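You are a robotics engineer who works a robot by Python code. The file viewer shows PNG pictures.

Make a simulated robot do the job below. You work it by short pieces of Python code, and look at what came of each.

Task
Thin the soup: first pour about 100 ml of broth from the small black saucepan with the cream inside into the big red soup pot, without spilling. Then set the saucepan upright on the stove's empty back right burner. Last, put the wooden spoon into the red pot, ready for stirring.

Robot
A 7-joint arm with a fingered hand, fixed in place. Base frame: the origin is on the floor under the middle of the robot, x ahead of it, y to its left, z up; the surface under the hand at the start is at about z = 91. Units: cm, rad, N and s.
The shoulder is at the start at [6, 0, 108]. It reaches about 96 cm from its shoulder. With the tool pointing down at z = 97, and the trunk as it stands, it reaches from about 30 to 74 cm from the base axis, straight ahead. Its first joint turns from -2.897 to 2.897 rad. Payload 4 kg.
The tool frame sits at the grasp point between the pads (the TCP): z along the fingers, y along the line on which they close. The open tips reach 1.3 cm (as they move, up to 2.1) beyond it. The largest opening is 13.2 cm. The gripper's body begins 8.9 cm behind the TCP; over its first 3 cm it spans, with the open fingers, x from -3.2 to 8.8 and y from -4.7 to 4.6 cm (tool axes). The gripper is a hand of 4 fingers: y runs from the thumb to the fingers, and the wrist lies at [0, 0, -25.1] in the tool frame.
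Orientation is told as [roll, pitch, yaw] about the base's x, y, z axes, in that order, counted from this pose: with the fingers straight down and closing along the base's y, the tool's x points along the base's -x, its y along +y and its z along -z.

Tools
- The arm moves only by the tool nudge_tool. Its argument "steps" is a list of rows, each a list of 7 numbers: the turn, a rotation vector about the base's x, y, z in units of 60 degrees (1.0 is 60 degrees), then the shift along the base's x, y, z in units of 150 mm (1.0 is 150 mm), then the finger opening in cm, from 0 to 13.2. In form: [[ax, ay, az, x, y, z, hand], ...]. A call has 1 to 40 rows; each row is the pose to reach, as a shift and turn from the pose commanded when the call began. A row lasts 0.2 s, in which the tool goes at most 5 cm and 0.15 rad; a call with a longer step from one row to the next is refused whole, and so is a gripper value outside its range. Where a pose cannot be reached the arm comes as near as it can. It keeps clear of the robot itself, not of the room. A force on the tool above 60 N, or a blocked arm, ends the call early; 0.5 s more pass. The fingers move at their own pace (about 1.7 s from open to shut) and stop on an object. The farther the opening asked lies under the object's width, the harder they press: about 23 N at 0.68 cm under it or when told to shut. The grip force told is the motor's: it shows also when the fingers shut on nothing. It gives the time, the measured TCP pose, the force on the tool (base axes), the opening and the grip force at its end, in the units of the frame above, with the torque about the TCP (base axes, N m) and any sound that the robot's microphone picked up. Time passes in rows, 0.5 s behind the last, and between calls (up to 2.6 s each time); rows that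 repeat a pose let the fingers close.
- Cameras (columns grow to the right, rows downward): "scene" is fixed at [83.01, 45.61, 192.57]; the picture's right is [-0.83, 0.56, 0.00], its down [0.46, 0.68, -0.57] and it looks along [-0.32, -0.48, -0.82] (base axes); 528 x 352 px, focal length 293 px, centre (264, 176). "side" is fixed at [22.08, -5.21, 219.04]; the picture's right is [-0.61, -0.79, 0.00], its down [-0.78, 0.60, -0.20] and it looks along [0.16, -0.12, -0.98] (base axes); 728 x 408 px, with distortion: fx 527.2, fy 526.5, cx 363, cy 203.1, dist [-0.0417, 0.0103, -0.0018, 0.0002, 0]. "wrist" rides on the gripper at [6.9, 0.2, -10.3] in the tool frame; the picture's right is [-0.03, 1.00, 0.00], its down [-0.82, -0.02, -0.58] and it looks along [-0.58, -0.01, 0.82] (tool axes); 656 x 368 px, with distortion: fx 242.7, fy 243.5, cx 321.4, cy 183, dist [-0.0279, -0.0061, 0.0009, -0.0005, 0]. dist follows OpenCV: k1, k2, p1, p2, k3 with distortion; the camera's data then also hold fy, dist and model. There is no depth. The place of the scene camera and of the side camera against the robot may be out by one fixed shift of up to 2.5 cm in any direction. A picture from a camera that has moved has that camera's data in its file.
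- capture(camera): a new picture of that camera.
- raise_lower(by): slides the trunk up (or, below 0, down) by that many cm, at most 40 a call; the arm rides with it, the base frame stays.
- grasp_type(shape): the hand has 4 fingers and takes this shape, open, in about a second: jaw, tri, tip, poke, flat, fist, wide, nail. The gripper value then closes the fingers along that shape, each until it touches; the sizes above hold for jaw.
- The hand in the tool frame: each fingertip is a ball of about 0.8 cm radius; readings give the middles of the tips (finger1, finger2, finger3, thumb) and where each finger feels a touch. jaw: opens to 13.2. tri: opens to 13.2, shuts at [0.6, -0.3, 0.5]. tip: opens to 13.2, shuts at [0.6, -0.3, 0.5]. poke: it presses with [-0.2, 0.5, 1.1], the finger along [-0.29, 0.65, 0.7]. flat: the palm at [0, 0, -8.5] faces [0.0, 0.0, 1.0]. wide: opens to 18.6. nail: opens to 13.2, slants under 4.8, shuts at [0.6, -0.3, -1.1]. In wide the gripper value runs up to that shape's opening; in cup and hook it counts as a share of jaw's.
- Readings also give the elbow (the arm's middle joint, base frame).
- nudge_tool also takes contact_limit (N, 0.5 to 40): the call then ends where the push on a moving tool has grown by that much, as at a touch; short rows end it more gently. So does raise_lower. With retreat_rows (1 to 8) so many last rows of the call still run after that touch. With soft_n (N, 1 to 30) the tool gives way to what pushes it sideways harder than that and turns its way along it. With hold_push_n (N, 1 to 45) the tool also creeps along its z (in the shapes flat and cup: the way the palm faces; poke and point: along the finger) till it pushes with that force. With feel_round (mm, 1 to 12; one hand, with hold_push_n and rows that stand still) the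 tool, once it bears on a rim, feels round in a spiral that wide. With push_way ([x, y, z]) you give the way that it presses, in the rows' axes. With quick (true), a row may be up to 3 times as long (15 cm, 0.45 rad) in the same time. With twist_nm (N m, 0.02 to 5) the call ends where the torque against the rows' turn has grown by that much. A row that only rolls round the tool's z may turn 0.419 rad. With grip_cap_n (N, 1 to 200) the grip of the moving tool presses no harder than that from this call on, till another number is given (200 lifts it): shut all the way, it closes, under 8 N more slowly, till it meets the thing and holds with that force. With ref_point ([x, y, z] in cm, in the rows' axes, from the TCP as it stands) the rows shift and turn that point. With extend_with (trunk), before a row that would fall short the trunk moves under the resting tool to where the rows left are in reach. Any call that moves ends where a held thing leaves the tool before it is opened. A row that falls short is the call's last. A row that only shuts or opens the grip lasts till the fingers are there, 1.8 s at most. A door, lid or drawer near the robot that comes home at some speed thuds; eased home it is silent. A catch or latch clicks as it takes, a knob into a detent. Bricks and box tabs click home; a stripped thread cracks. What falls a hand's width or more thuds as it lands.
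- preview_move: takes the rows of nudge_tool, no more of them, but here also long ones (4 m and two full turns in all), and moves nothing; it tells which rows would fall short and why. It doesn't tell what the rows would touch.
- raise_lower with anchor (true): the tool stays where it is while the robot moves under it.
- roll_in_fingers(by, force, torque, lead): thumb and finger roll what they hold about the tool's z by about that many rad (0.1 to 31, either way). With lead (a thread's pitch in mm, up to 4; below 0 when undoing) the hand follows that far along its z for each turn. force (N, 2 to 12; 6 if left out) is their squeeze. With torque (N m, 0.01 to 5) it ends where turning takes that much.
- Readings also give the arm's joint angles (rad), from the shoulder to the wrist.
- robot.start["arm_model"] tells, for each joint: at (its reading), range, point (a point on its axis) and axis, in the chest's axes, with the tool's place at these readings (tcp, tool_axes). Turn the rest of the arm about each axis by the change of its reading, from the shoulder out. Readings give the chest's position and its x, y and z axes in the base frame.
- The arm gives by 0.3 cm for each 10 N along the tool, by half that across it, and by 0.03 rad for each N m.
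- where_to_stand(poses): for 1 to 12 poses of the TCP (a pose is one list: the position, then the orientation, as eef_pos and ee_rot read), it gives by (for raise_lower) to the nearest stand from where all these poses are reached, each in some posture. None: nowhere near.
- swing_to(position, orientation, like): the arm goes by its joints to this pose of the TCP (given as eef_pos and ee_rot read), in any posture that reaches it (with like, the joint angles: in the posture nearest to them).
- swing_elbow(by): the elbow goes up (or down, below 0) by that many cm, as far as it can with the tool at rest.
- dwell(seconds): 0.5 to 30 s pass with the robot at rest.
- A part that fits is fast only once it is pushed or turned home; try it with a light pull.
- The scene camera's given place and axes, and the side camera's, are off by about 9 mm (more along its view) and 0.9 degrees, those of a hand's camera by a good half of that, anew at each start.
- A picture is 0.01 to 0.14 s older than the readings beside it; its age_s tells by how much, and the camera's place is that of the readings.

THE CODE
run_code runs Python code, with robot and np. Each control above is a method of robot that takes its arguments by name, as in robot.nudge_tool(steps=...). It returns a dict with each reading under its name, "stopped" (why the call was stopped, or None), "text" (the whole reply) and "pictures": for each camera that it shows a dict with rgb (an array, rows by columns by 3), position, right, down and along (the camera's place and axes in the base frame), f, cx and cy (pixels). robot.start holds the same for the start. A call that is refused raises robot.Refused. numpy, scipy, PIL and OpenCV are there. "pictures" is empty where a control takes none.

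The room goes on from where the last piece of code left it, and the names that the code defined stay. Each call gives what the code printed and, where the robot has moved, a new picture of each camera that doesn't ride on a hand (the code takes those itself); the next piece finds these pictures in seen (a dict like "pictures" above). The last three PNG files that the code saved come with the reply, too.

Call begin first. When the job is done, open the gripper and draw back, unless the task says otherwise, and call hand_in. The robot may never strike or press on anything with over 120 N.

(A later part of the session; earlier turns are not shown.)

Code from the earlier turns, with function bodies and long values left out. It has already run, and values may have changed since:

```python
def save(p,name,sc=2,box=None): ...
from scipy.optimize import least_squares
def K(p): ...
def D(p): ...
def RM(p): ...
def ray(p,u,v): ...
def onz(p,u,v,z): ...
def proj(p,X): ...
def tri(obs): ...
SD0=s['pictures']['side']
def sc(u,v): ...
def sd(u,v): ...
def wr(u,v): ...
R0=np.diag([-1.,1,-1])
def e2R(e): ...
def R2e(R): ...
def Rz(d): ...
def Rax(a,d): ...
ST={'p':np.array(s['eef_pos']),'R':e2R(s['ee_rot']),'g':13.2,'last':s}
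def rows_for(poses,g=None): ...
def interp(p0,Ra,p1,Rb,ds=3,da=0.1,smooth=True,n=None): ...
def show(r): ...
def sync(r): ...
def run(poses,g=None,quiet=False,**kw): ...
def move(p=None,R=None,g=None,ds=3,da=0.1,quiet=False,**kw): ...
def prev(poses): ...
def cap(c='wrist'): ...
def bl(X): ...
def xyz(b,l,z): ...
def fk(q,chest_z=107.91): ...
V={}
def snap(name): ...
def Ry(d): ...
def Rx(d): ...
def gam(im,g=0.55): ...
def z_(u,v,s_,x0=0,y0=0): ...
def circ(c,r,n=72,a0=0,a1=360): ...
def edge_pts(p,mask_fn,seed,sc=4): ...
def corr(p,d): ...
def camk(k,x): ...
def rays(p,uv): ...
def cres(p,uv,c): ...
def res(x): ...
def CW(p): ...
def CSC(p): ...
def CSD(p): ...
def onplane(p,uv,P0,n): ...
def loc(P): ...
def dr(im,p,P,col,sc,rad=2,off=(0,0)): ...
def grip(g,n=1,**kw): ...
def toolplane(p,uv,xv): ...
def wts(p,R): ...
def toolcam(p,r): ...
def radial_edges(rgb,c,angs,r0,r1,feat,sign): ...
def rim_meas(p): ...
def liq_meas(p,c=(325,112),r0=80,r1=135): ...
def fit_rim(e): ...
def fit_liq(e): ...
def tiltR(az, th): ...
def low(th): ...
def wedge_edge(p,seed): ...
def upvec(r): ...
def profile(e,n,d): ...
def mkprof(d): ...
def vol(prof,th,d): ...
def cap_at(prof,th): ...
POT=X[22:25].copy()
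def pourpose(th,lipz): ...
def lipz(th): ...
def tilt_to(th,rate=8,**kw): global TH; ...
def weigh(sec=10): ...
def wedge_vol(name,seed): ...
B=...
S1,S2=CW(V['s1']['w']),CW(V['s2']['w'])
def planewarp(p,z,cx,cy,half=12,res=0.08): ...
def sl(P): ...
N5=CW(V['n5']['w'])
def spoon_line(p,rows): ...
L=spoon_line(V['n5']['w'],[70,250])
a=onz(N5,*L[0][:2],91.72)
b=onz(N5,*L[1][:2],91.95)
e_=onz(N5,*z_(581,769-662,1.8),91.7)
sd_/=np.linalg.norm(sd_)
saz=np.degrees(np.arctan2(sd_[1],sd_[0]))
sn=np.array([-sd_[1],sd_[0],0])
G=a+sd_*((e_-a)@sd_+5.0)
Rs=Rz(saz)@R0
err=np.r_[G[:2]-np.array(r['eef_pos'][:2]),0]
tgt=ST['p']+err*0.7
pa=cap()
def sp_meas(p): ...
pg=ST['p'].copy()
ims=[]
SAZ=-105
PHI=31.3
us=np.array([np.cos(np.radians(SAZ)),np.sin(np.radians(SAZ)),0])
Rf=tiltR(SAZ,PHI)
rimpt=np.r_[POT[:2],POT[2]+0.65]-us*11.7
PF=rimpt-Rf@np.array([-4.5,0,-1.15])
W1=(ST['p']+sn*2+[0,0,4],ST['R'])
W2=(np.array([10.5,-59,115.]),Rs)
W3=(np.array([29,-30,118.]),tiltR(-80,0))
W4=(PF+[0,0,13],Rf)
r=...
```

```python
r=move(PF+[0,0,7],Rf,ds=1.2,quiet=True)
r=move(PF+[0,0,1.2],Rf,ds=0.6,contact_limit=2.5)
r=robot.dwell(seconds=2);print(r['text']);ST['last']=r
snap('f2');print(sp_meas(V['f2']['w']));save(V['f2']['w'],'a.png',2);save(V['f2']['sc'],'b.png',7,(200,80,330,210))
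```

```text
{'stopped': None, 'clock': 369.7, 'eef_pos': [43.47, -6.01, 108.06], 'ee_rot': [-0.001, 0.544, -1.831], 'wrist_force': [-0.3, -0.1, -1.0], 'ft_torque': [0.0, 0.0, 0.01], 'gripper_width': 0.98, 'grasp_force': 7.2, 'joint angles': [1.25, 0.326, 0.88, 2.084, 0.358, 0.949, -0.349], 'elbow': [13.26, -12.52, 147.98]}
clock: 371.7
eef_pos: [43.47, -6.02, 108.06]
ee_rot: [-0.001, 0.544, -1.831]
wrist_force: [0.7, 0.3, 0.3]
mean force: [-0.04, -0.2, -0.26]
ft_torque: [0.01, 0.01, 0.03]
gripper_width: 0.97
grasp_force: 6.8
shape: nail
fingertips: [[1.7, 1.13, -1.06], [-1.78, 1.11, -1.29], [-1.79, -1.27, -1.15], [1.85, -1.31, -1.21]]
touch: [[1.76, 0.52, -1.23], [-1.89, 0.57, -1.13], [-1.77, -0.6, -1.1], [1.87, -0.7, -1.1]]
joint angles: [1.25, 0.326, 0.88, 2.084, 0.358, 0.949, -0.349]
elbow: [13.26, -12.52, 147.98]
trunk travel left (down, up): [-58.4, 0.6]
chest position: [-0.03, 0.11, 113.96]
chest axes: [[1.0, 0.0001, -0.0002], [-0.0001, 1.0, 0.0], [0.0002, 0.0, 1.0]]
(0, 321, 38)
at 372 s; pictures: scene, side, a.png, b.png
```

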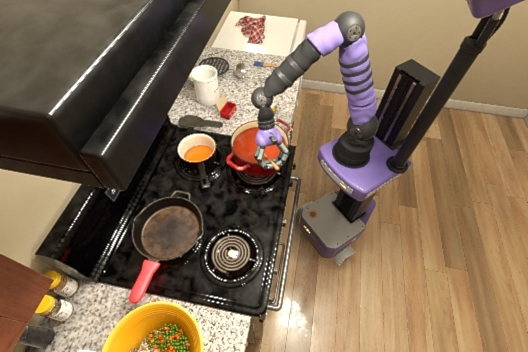

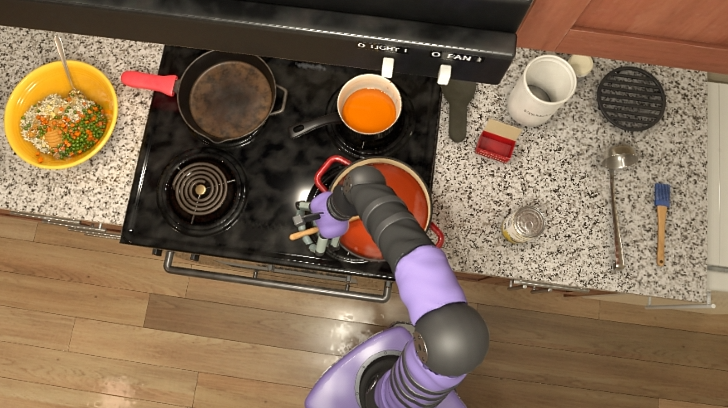

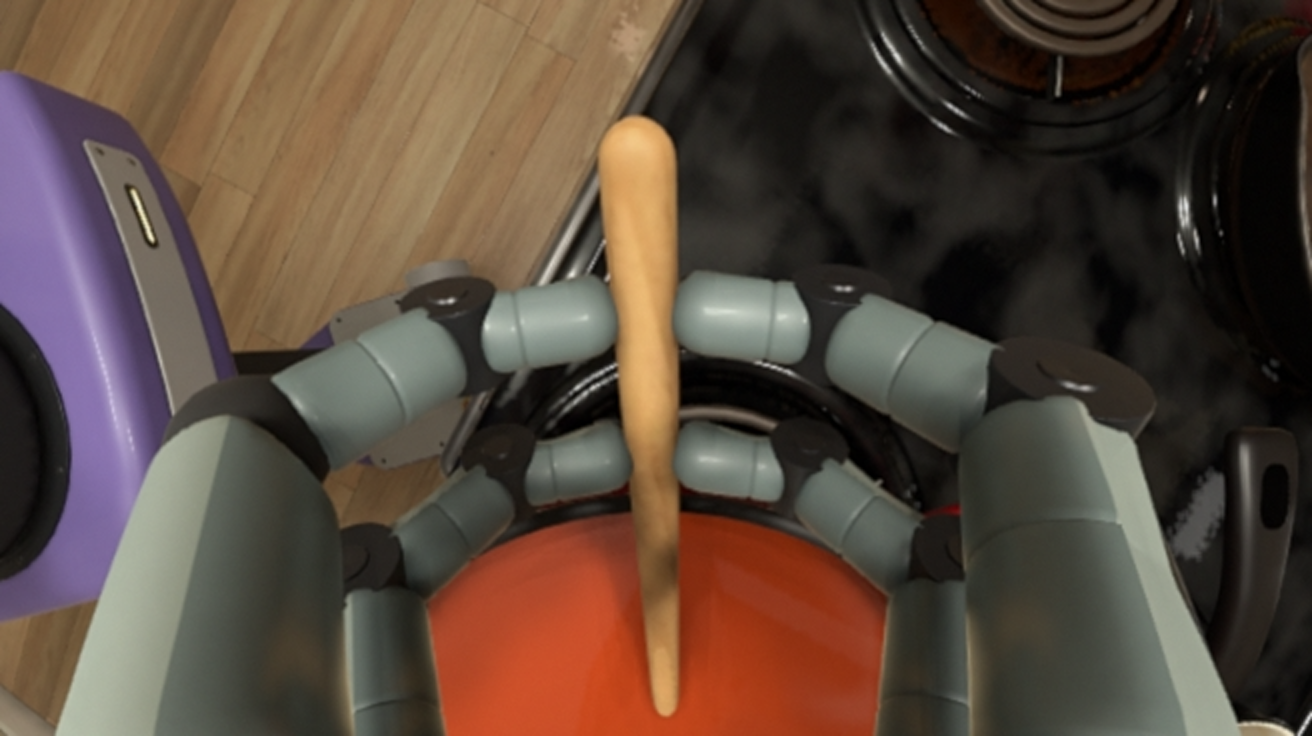

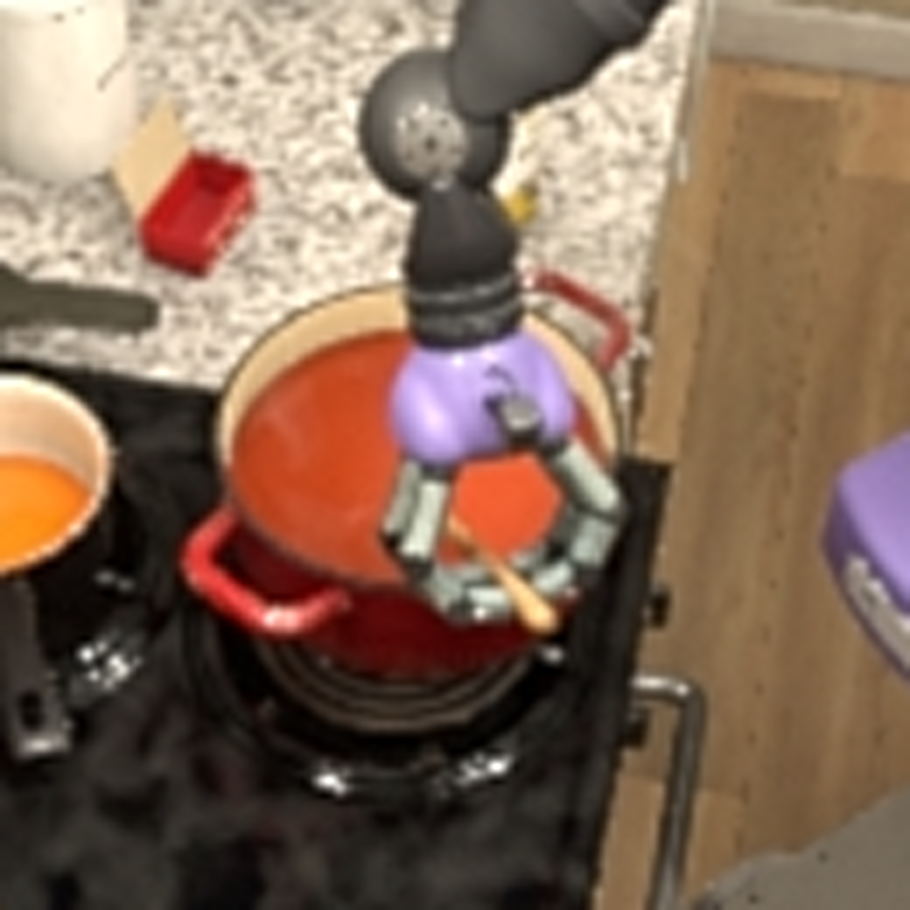

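```python
r=run(interp(ST['p'],Rf,PF+[0,0,-0.05],Rf,smooth=False,n=10),contact_limit=1.8)
r=robot.dwell(seconds=1.5);print(r['eef_pos'],r['mean force'],r['ft_torque'],r.get('touch'));sync(r)
pa=cap()
r=grip(1.7,2);pb=cap()
r=grip(3.2,2);r=robot.dwell(seconds=3);print(r['text']);ST['last']=r
snap('f3');save(np.vstack([pa['rgb'],pb['rgb'],V['f3']['w']['rgb']]),'a.png',1.3);save(V['f3']['sc'],'b.png',7,(200,80,330,210))
```

```text
!! clock: 374.5
eef_pos: [43.4, -6.31, 107.02]
ee_rot: [-0.001, 0.541, -1.832]
wrist_force: [0.0, -0.6, 0.6]
ft_torque: [-0.01, -0.02, 0.0]
gripper_width: 1.01
grasp_force: 7.3
shape: nail
fingertips: [[1.8, 1.11, -1.24], [-1.78, 1.11, -1.29], [-1.79, -1.27, -1.15], [1.81, -1.45, -1.09]]
touch: [[1.81, 0.46, -1.18], [-1.93, 0.64, -1.21], [-1.82, -0.62, -1.17], [1.86, -0.8, -1.06]]
joint angles: [1.236, 0.349, 0.867, 2.096, 0.346, 0.92, -0.353]
elbow: [13.58, -13.09, 148.0]
joints allow a turn about the tool's z of: [3.491, -4.189]
trunk travel left (down, up): [-58.4, 0.6]
chest position: [-0.04, 0.11, 113.96]
chest axes: [[1.0, 0.0, -0.0001], [0.0, 1.0, 0.0001], [0.0001, -0.0001, 1.0]]
stopped in row 10: the force on the tool changed by as much as was asked; the commanded pose now lies on the row's line, as far along as the tool got
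[43.45, -6.26, 107.03] [-0.5, -1.1, 0.77] [-0.05, 0.02, -0.03] [[1.81, 0.51, -1.24], [-1.84, 0.64, -1.16], [-1.82, -0.6, -1.18], [1.9, -0.73, -1.06]]
clock: 381.6
eef_pos: [43.46, -6.06, 107.07]
ee_rot: [0.0, 0.544, -1.833]
wrist_force: [0.4, -0.4, -0.3]
mean force: [-0.12, 0.03, 0.0]
ft_torque: [-0.02, 0.01, -0.01]
gripper_width: 2.98
grasp_force: 0.0
shape: nail
fingertips: [[1.88, 2.45, -1.05], [-1.85, 2.43, -1.07], [-1.8, -2.4, -1.02], [1.72, -2.38, -1.12]]
joint angles: [1.234, 0.351, 0.867, 2.094, 0.346, 0.918, -0.351]
elbow: [13.73, -13.4, 147.91]
trunk travel left (down, up): [-58.4, 0.6]
chest position: [-0.04, 0.11, 113.96]
chest axes: [[1.0, 0.0001, -0.0001], [-0.0001, 1.0, 0.0], [0.0001, 0.0, 1.0]]
at 382 s; pictures: scene, side, a.png, b.png
```

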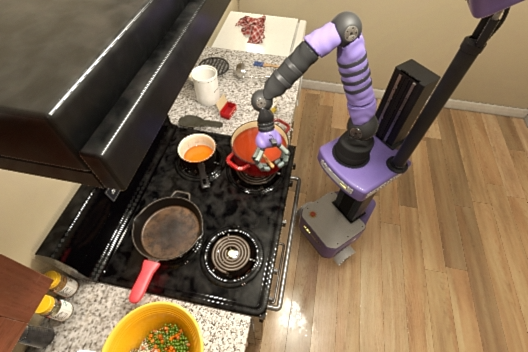

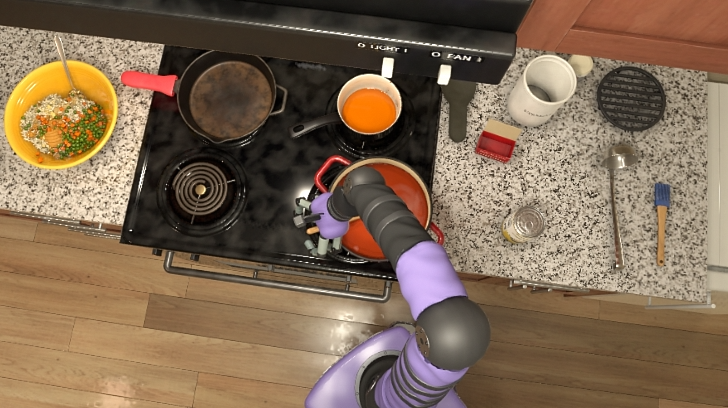

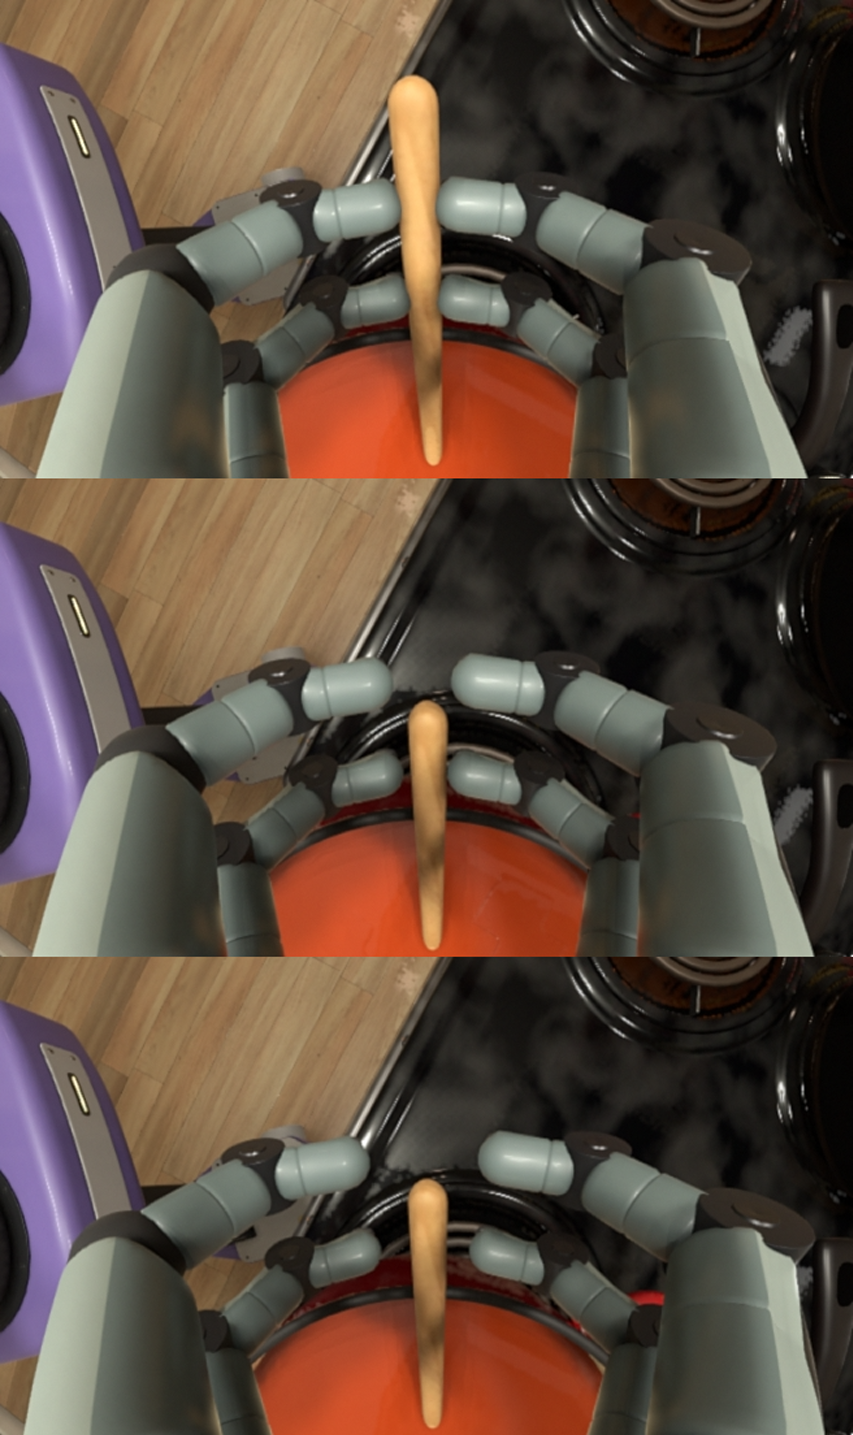

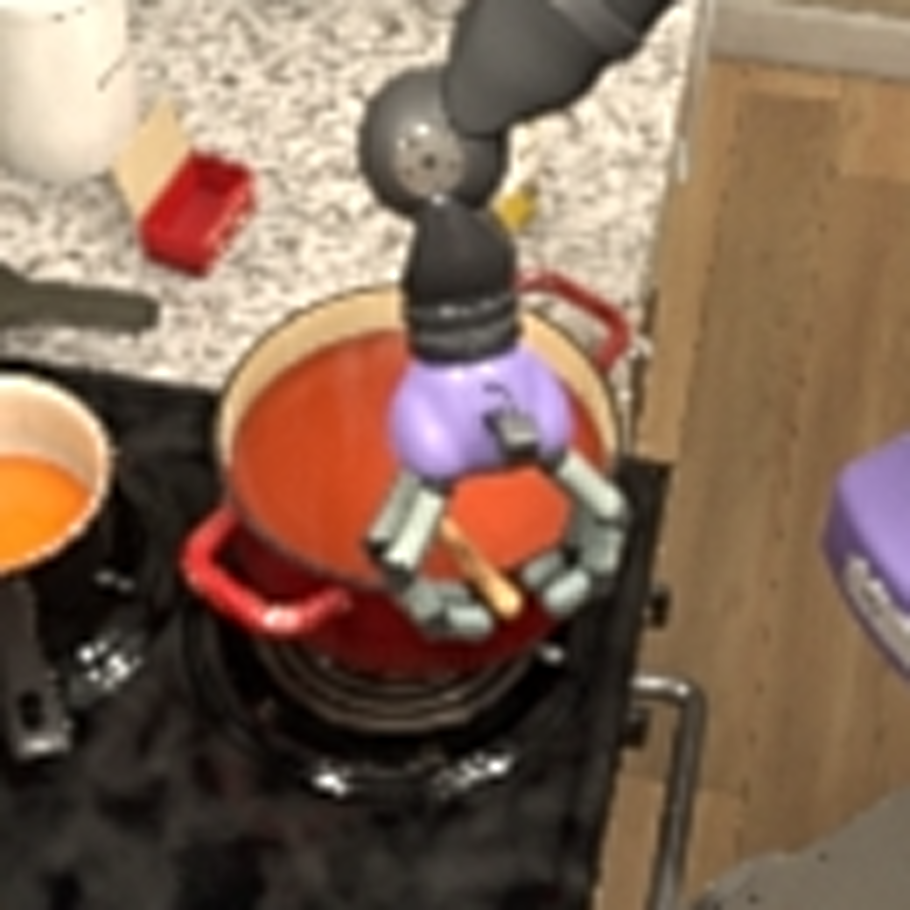

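```python
sync(ST['last'])
move(ST['p']-Rf[:,2]*2+[0,0,5],Rf,ds=1.2,quiet=True)
move([44,-4,122],tiltR(-90,0),ds=2,quiet=True)
r=robot.grasp_type(shape='jaw');sync(r);ST['g']=13.2
move([46,2,123],tiltR(-75,0),ds=2);snap('e1')
r=robot.dwell(seconds=10);ST['last']=r;snap('e2')
move([34,24,124],tiltR(-45,0),ds=3);snap('e3')
save(V['e2']['w'],'a.png',2)
save(np.vstack([SD0['rgb'][:320],V['e3']['sd']['rgb'][:320]]),'b.png',2.2)
save(V['e3']['sc'],'c.png',5,(110,40,330,330))
F=CSD(V['e3']['sd'])
e=edge_pts(V['e3']['sd'],lambda im:(im[...,0]>115),(370,110))
so=least_squares(lambda c:cres(F,e[::20],[c[0],c[1],101.25,c[2]]),[61,-36,7.7],loss='soft_l1');print('pan centre',so.x,np.abs(so.fun).mean(),'burner',B[0])
print('spoon pic change over 10 s',np.abs(V['e1']['w']['rgb'].astype(float)-V['e2']['w']['rgb']).mean())
```

```text
{'stopped': None, 'clock': 388.6, 'eef_pos': [46.27, 1.85, 122.98], 'ee_rot': [-0.003, -0.005, -1.309], 'wrist_force': [-0.7, -0.3, 0.1], 'ft_torque': [-0.01, 0.0, 0.02], 'gripper_width': 13.19, 'grasp_force': 0.1, 'joint angles': [0.895, 0.175, 1.084, 1.658, -0.161, 1.407, -0.052], 'elbow': [13.8, -4.16, 149.95]}
{'stopped': None, 'clock': 401.5, 'eef_pos': [34.18, 24.15, 124.07], 'ee_rot': [-0.003, -0.004, -0.783], 'wrist_force': [-0.5, 0.3, 0.3], 'ft_torque': [-0.02, 0.03, 0.01], 'gripper_width': 13.19, 'grasp_force': 0.1, 'joint angles': [0.634, 0.021, 1.363, 1.726, -0.024, 1.412, -0.054], 'elbow': [9.38, 2.24, 151.13]}
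pan centre [ 61.437 -35.773   7.822] 2.8668793802236503 burner [ 61.22 -35.99  93.62]
spoon pic change over 10 s 10.017219810445386
at 401 s; pictures: scene, side, a.png, b.png, c.png
```

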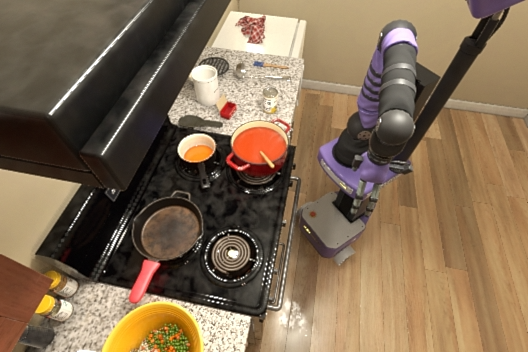

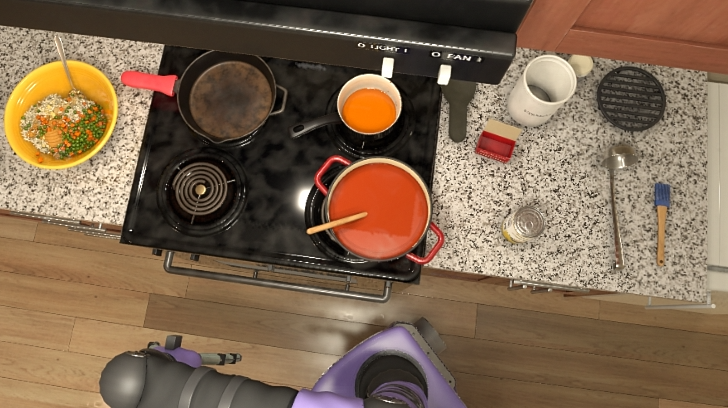

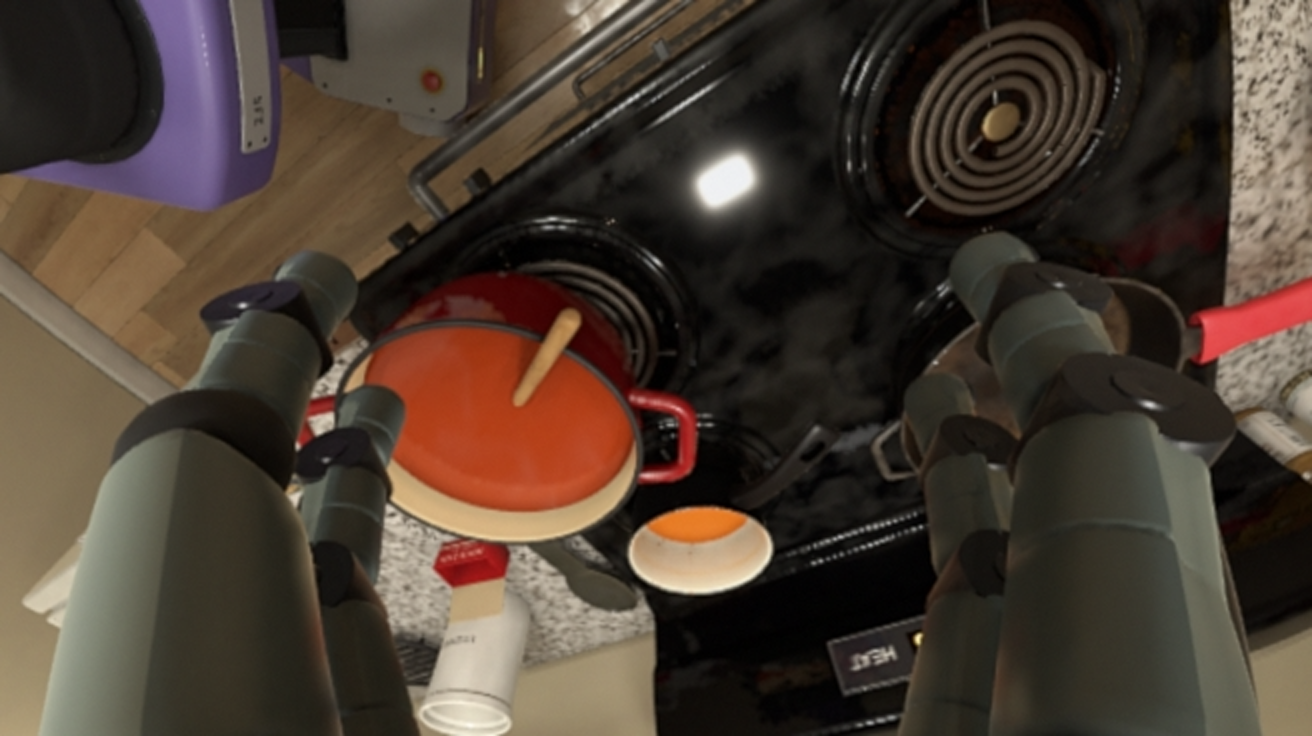

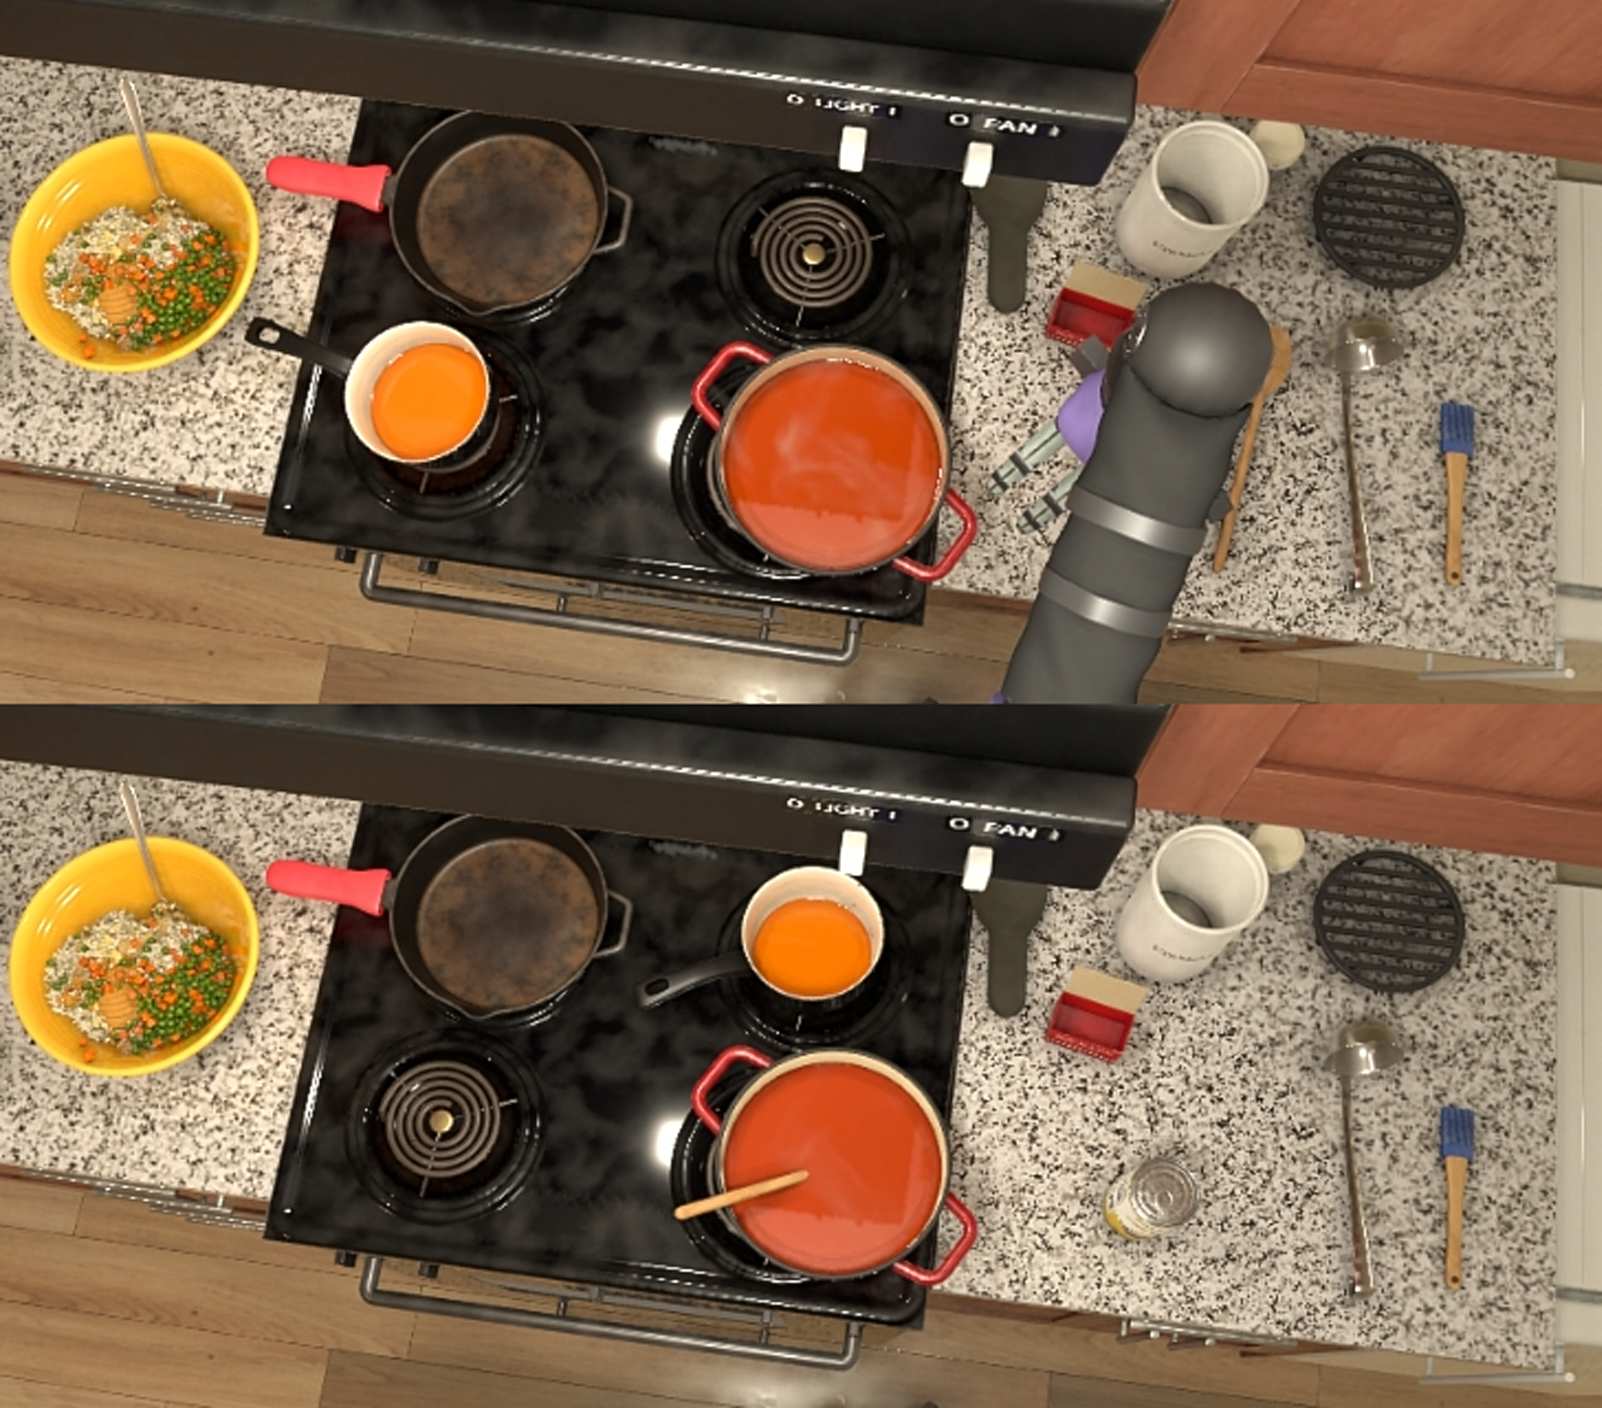

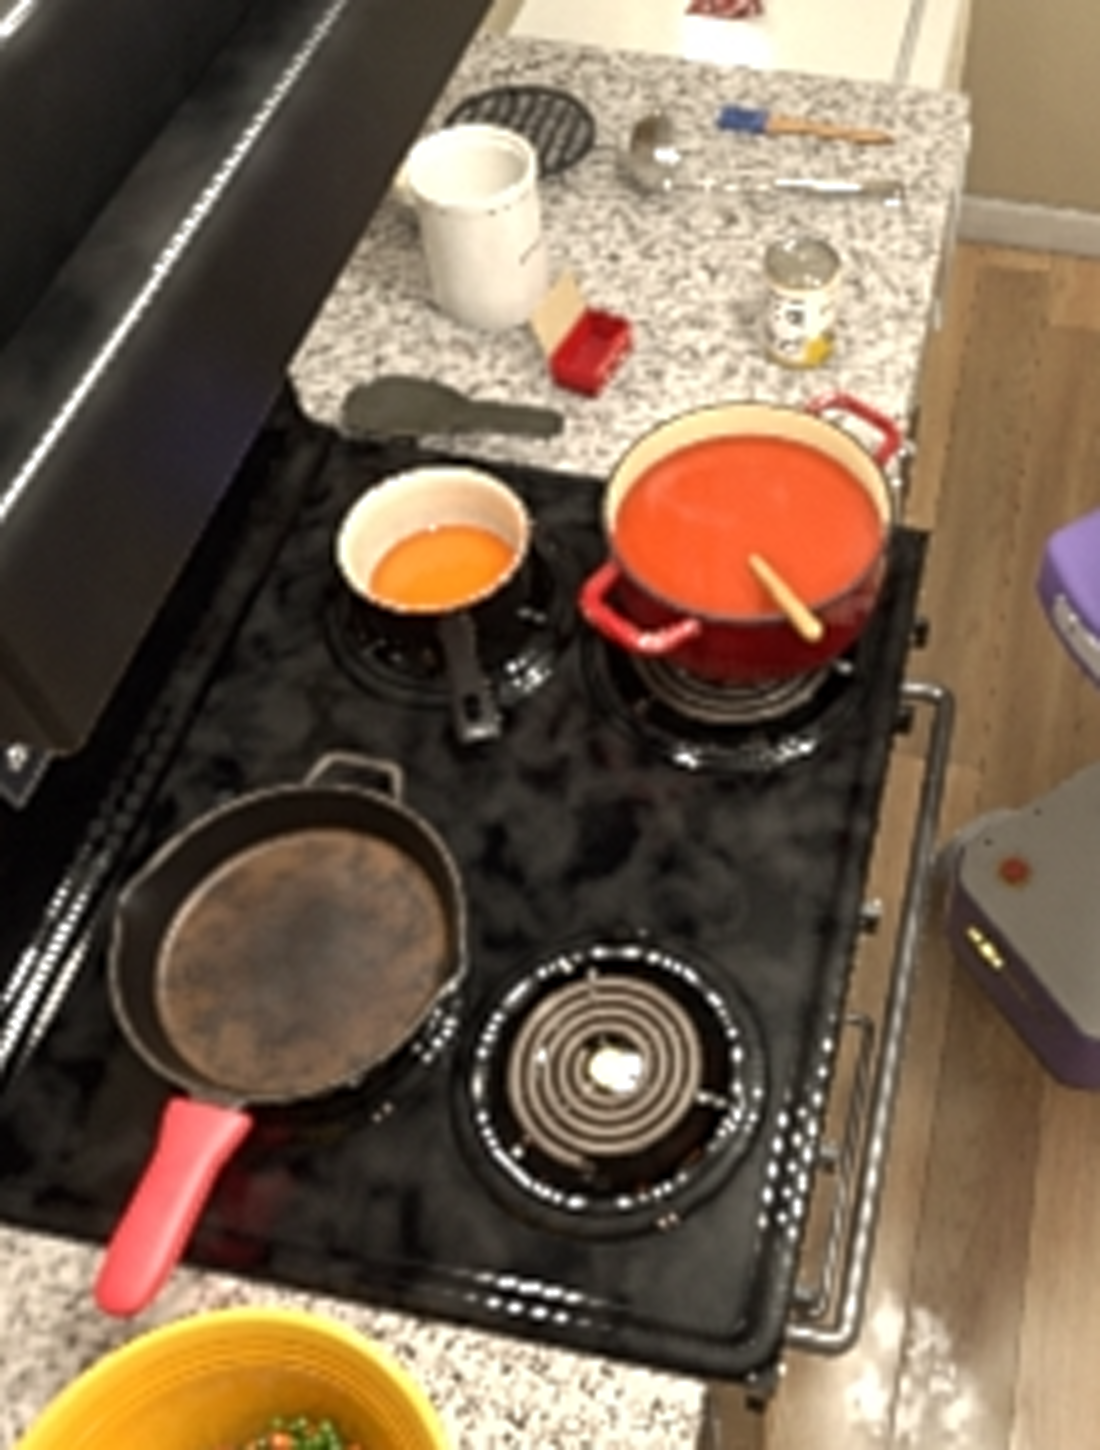

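Request:
hand_in()

```text
Handed in.
```

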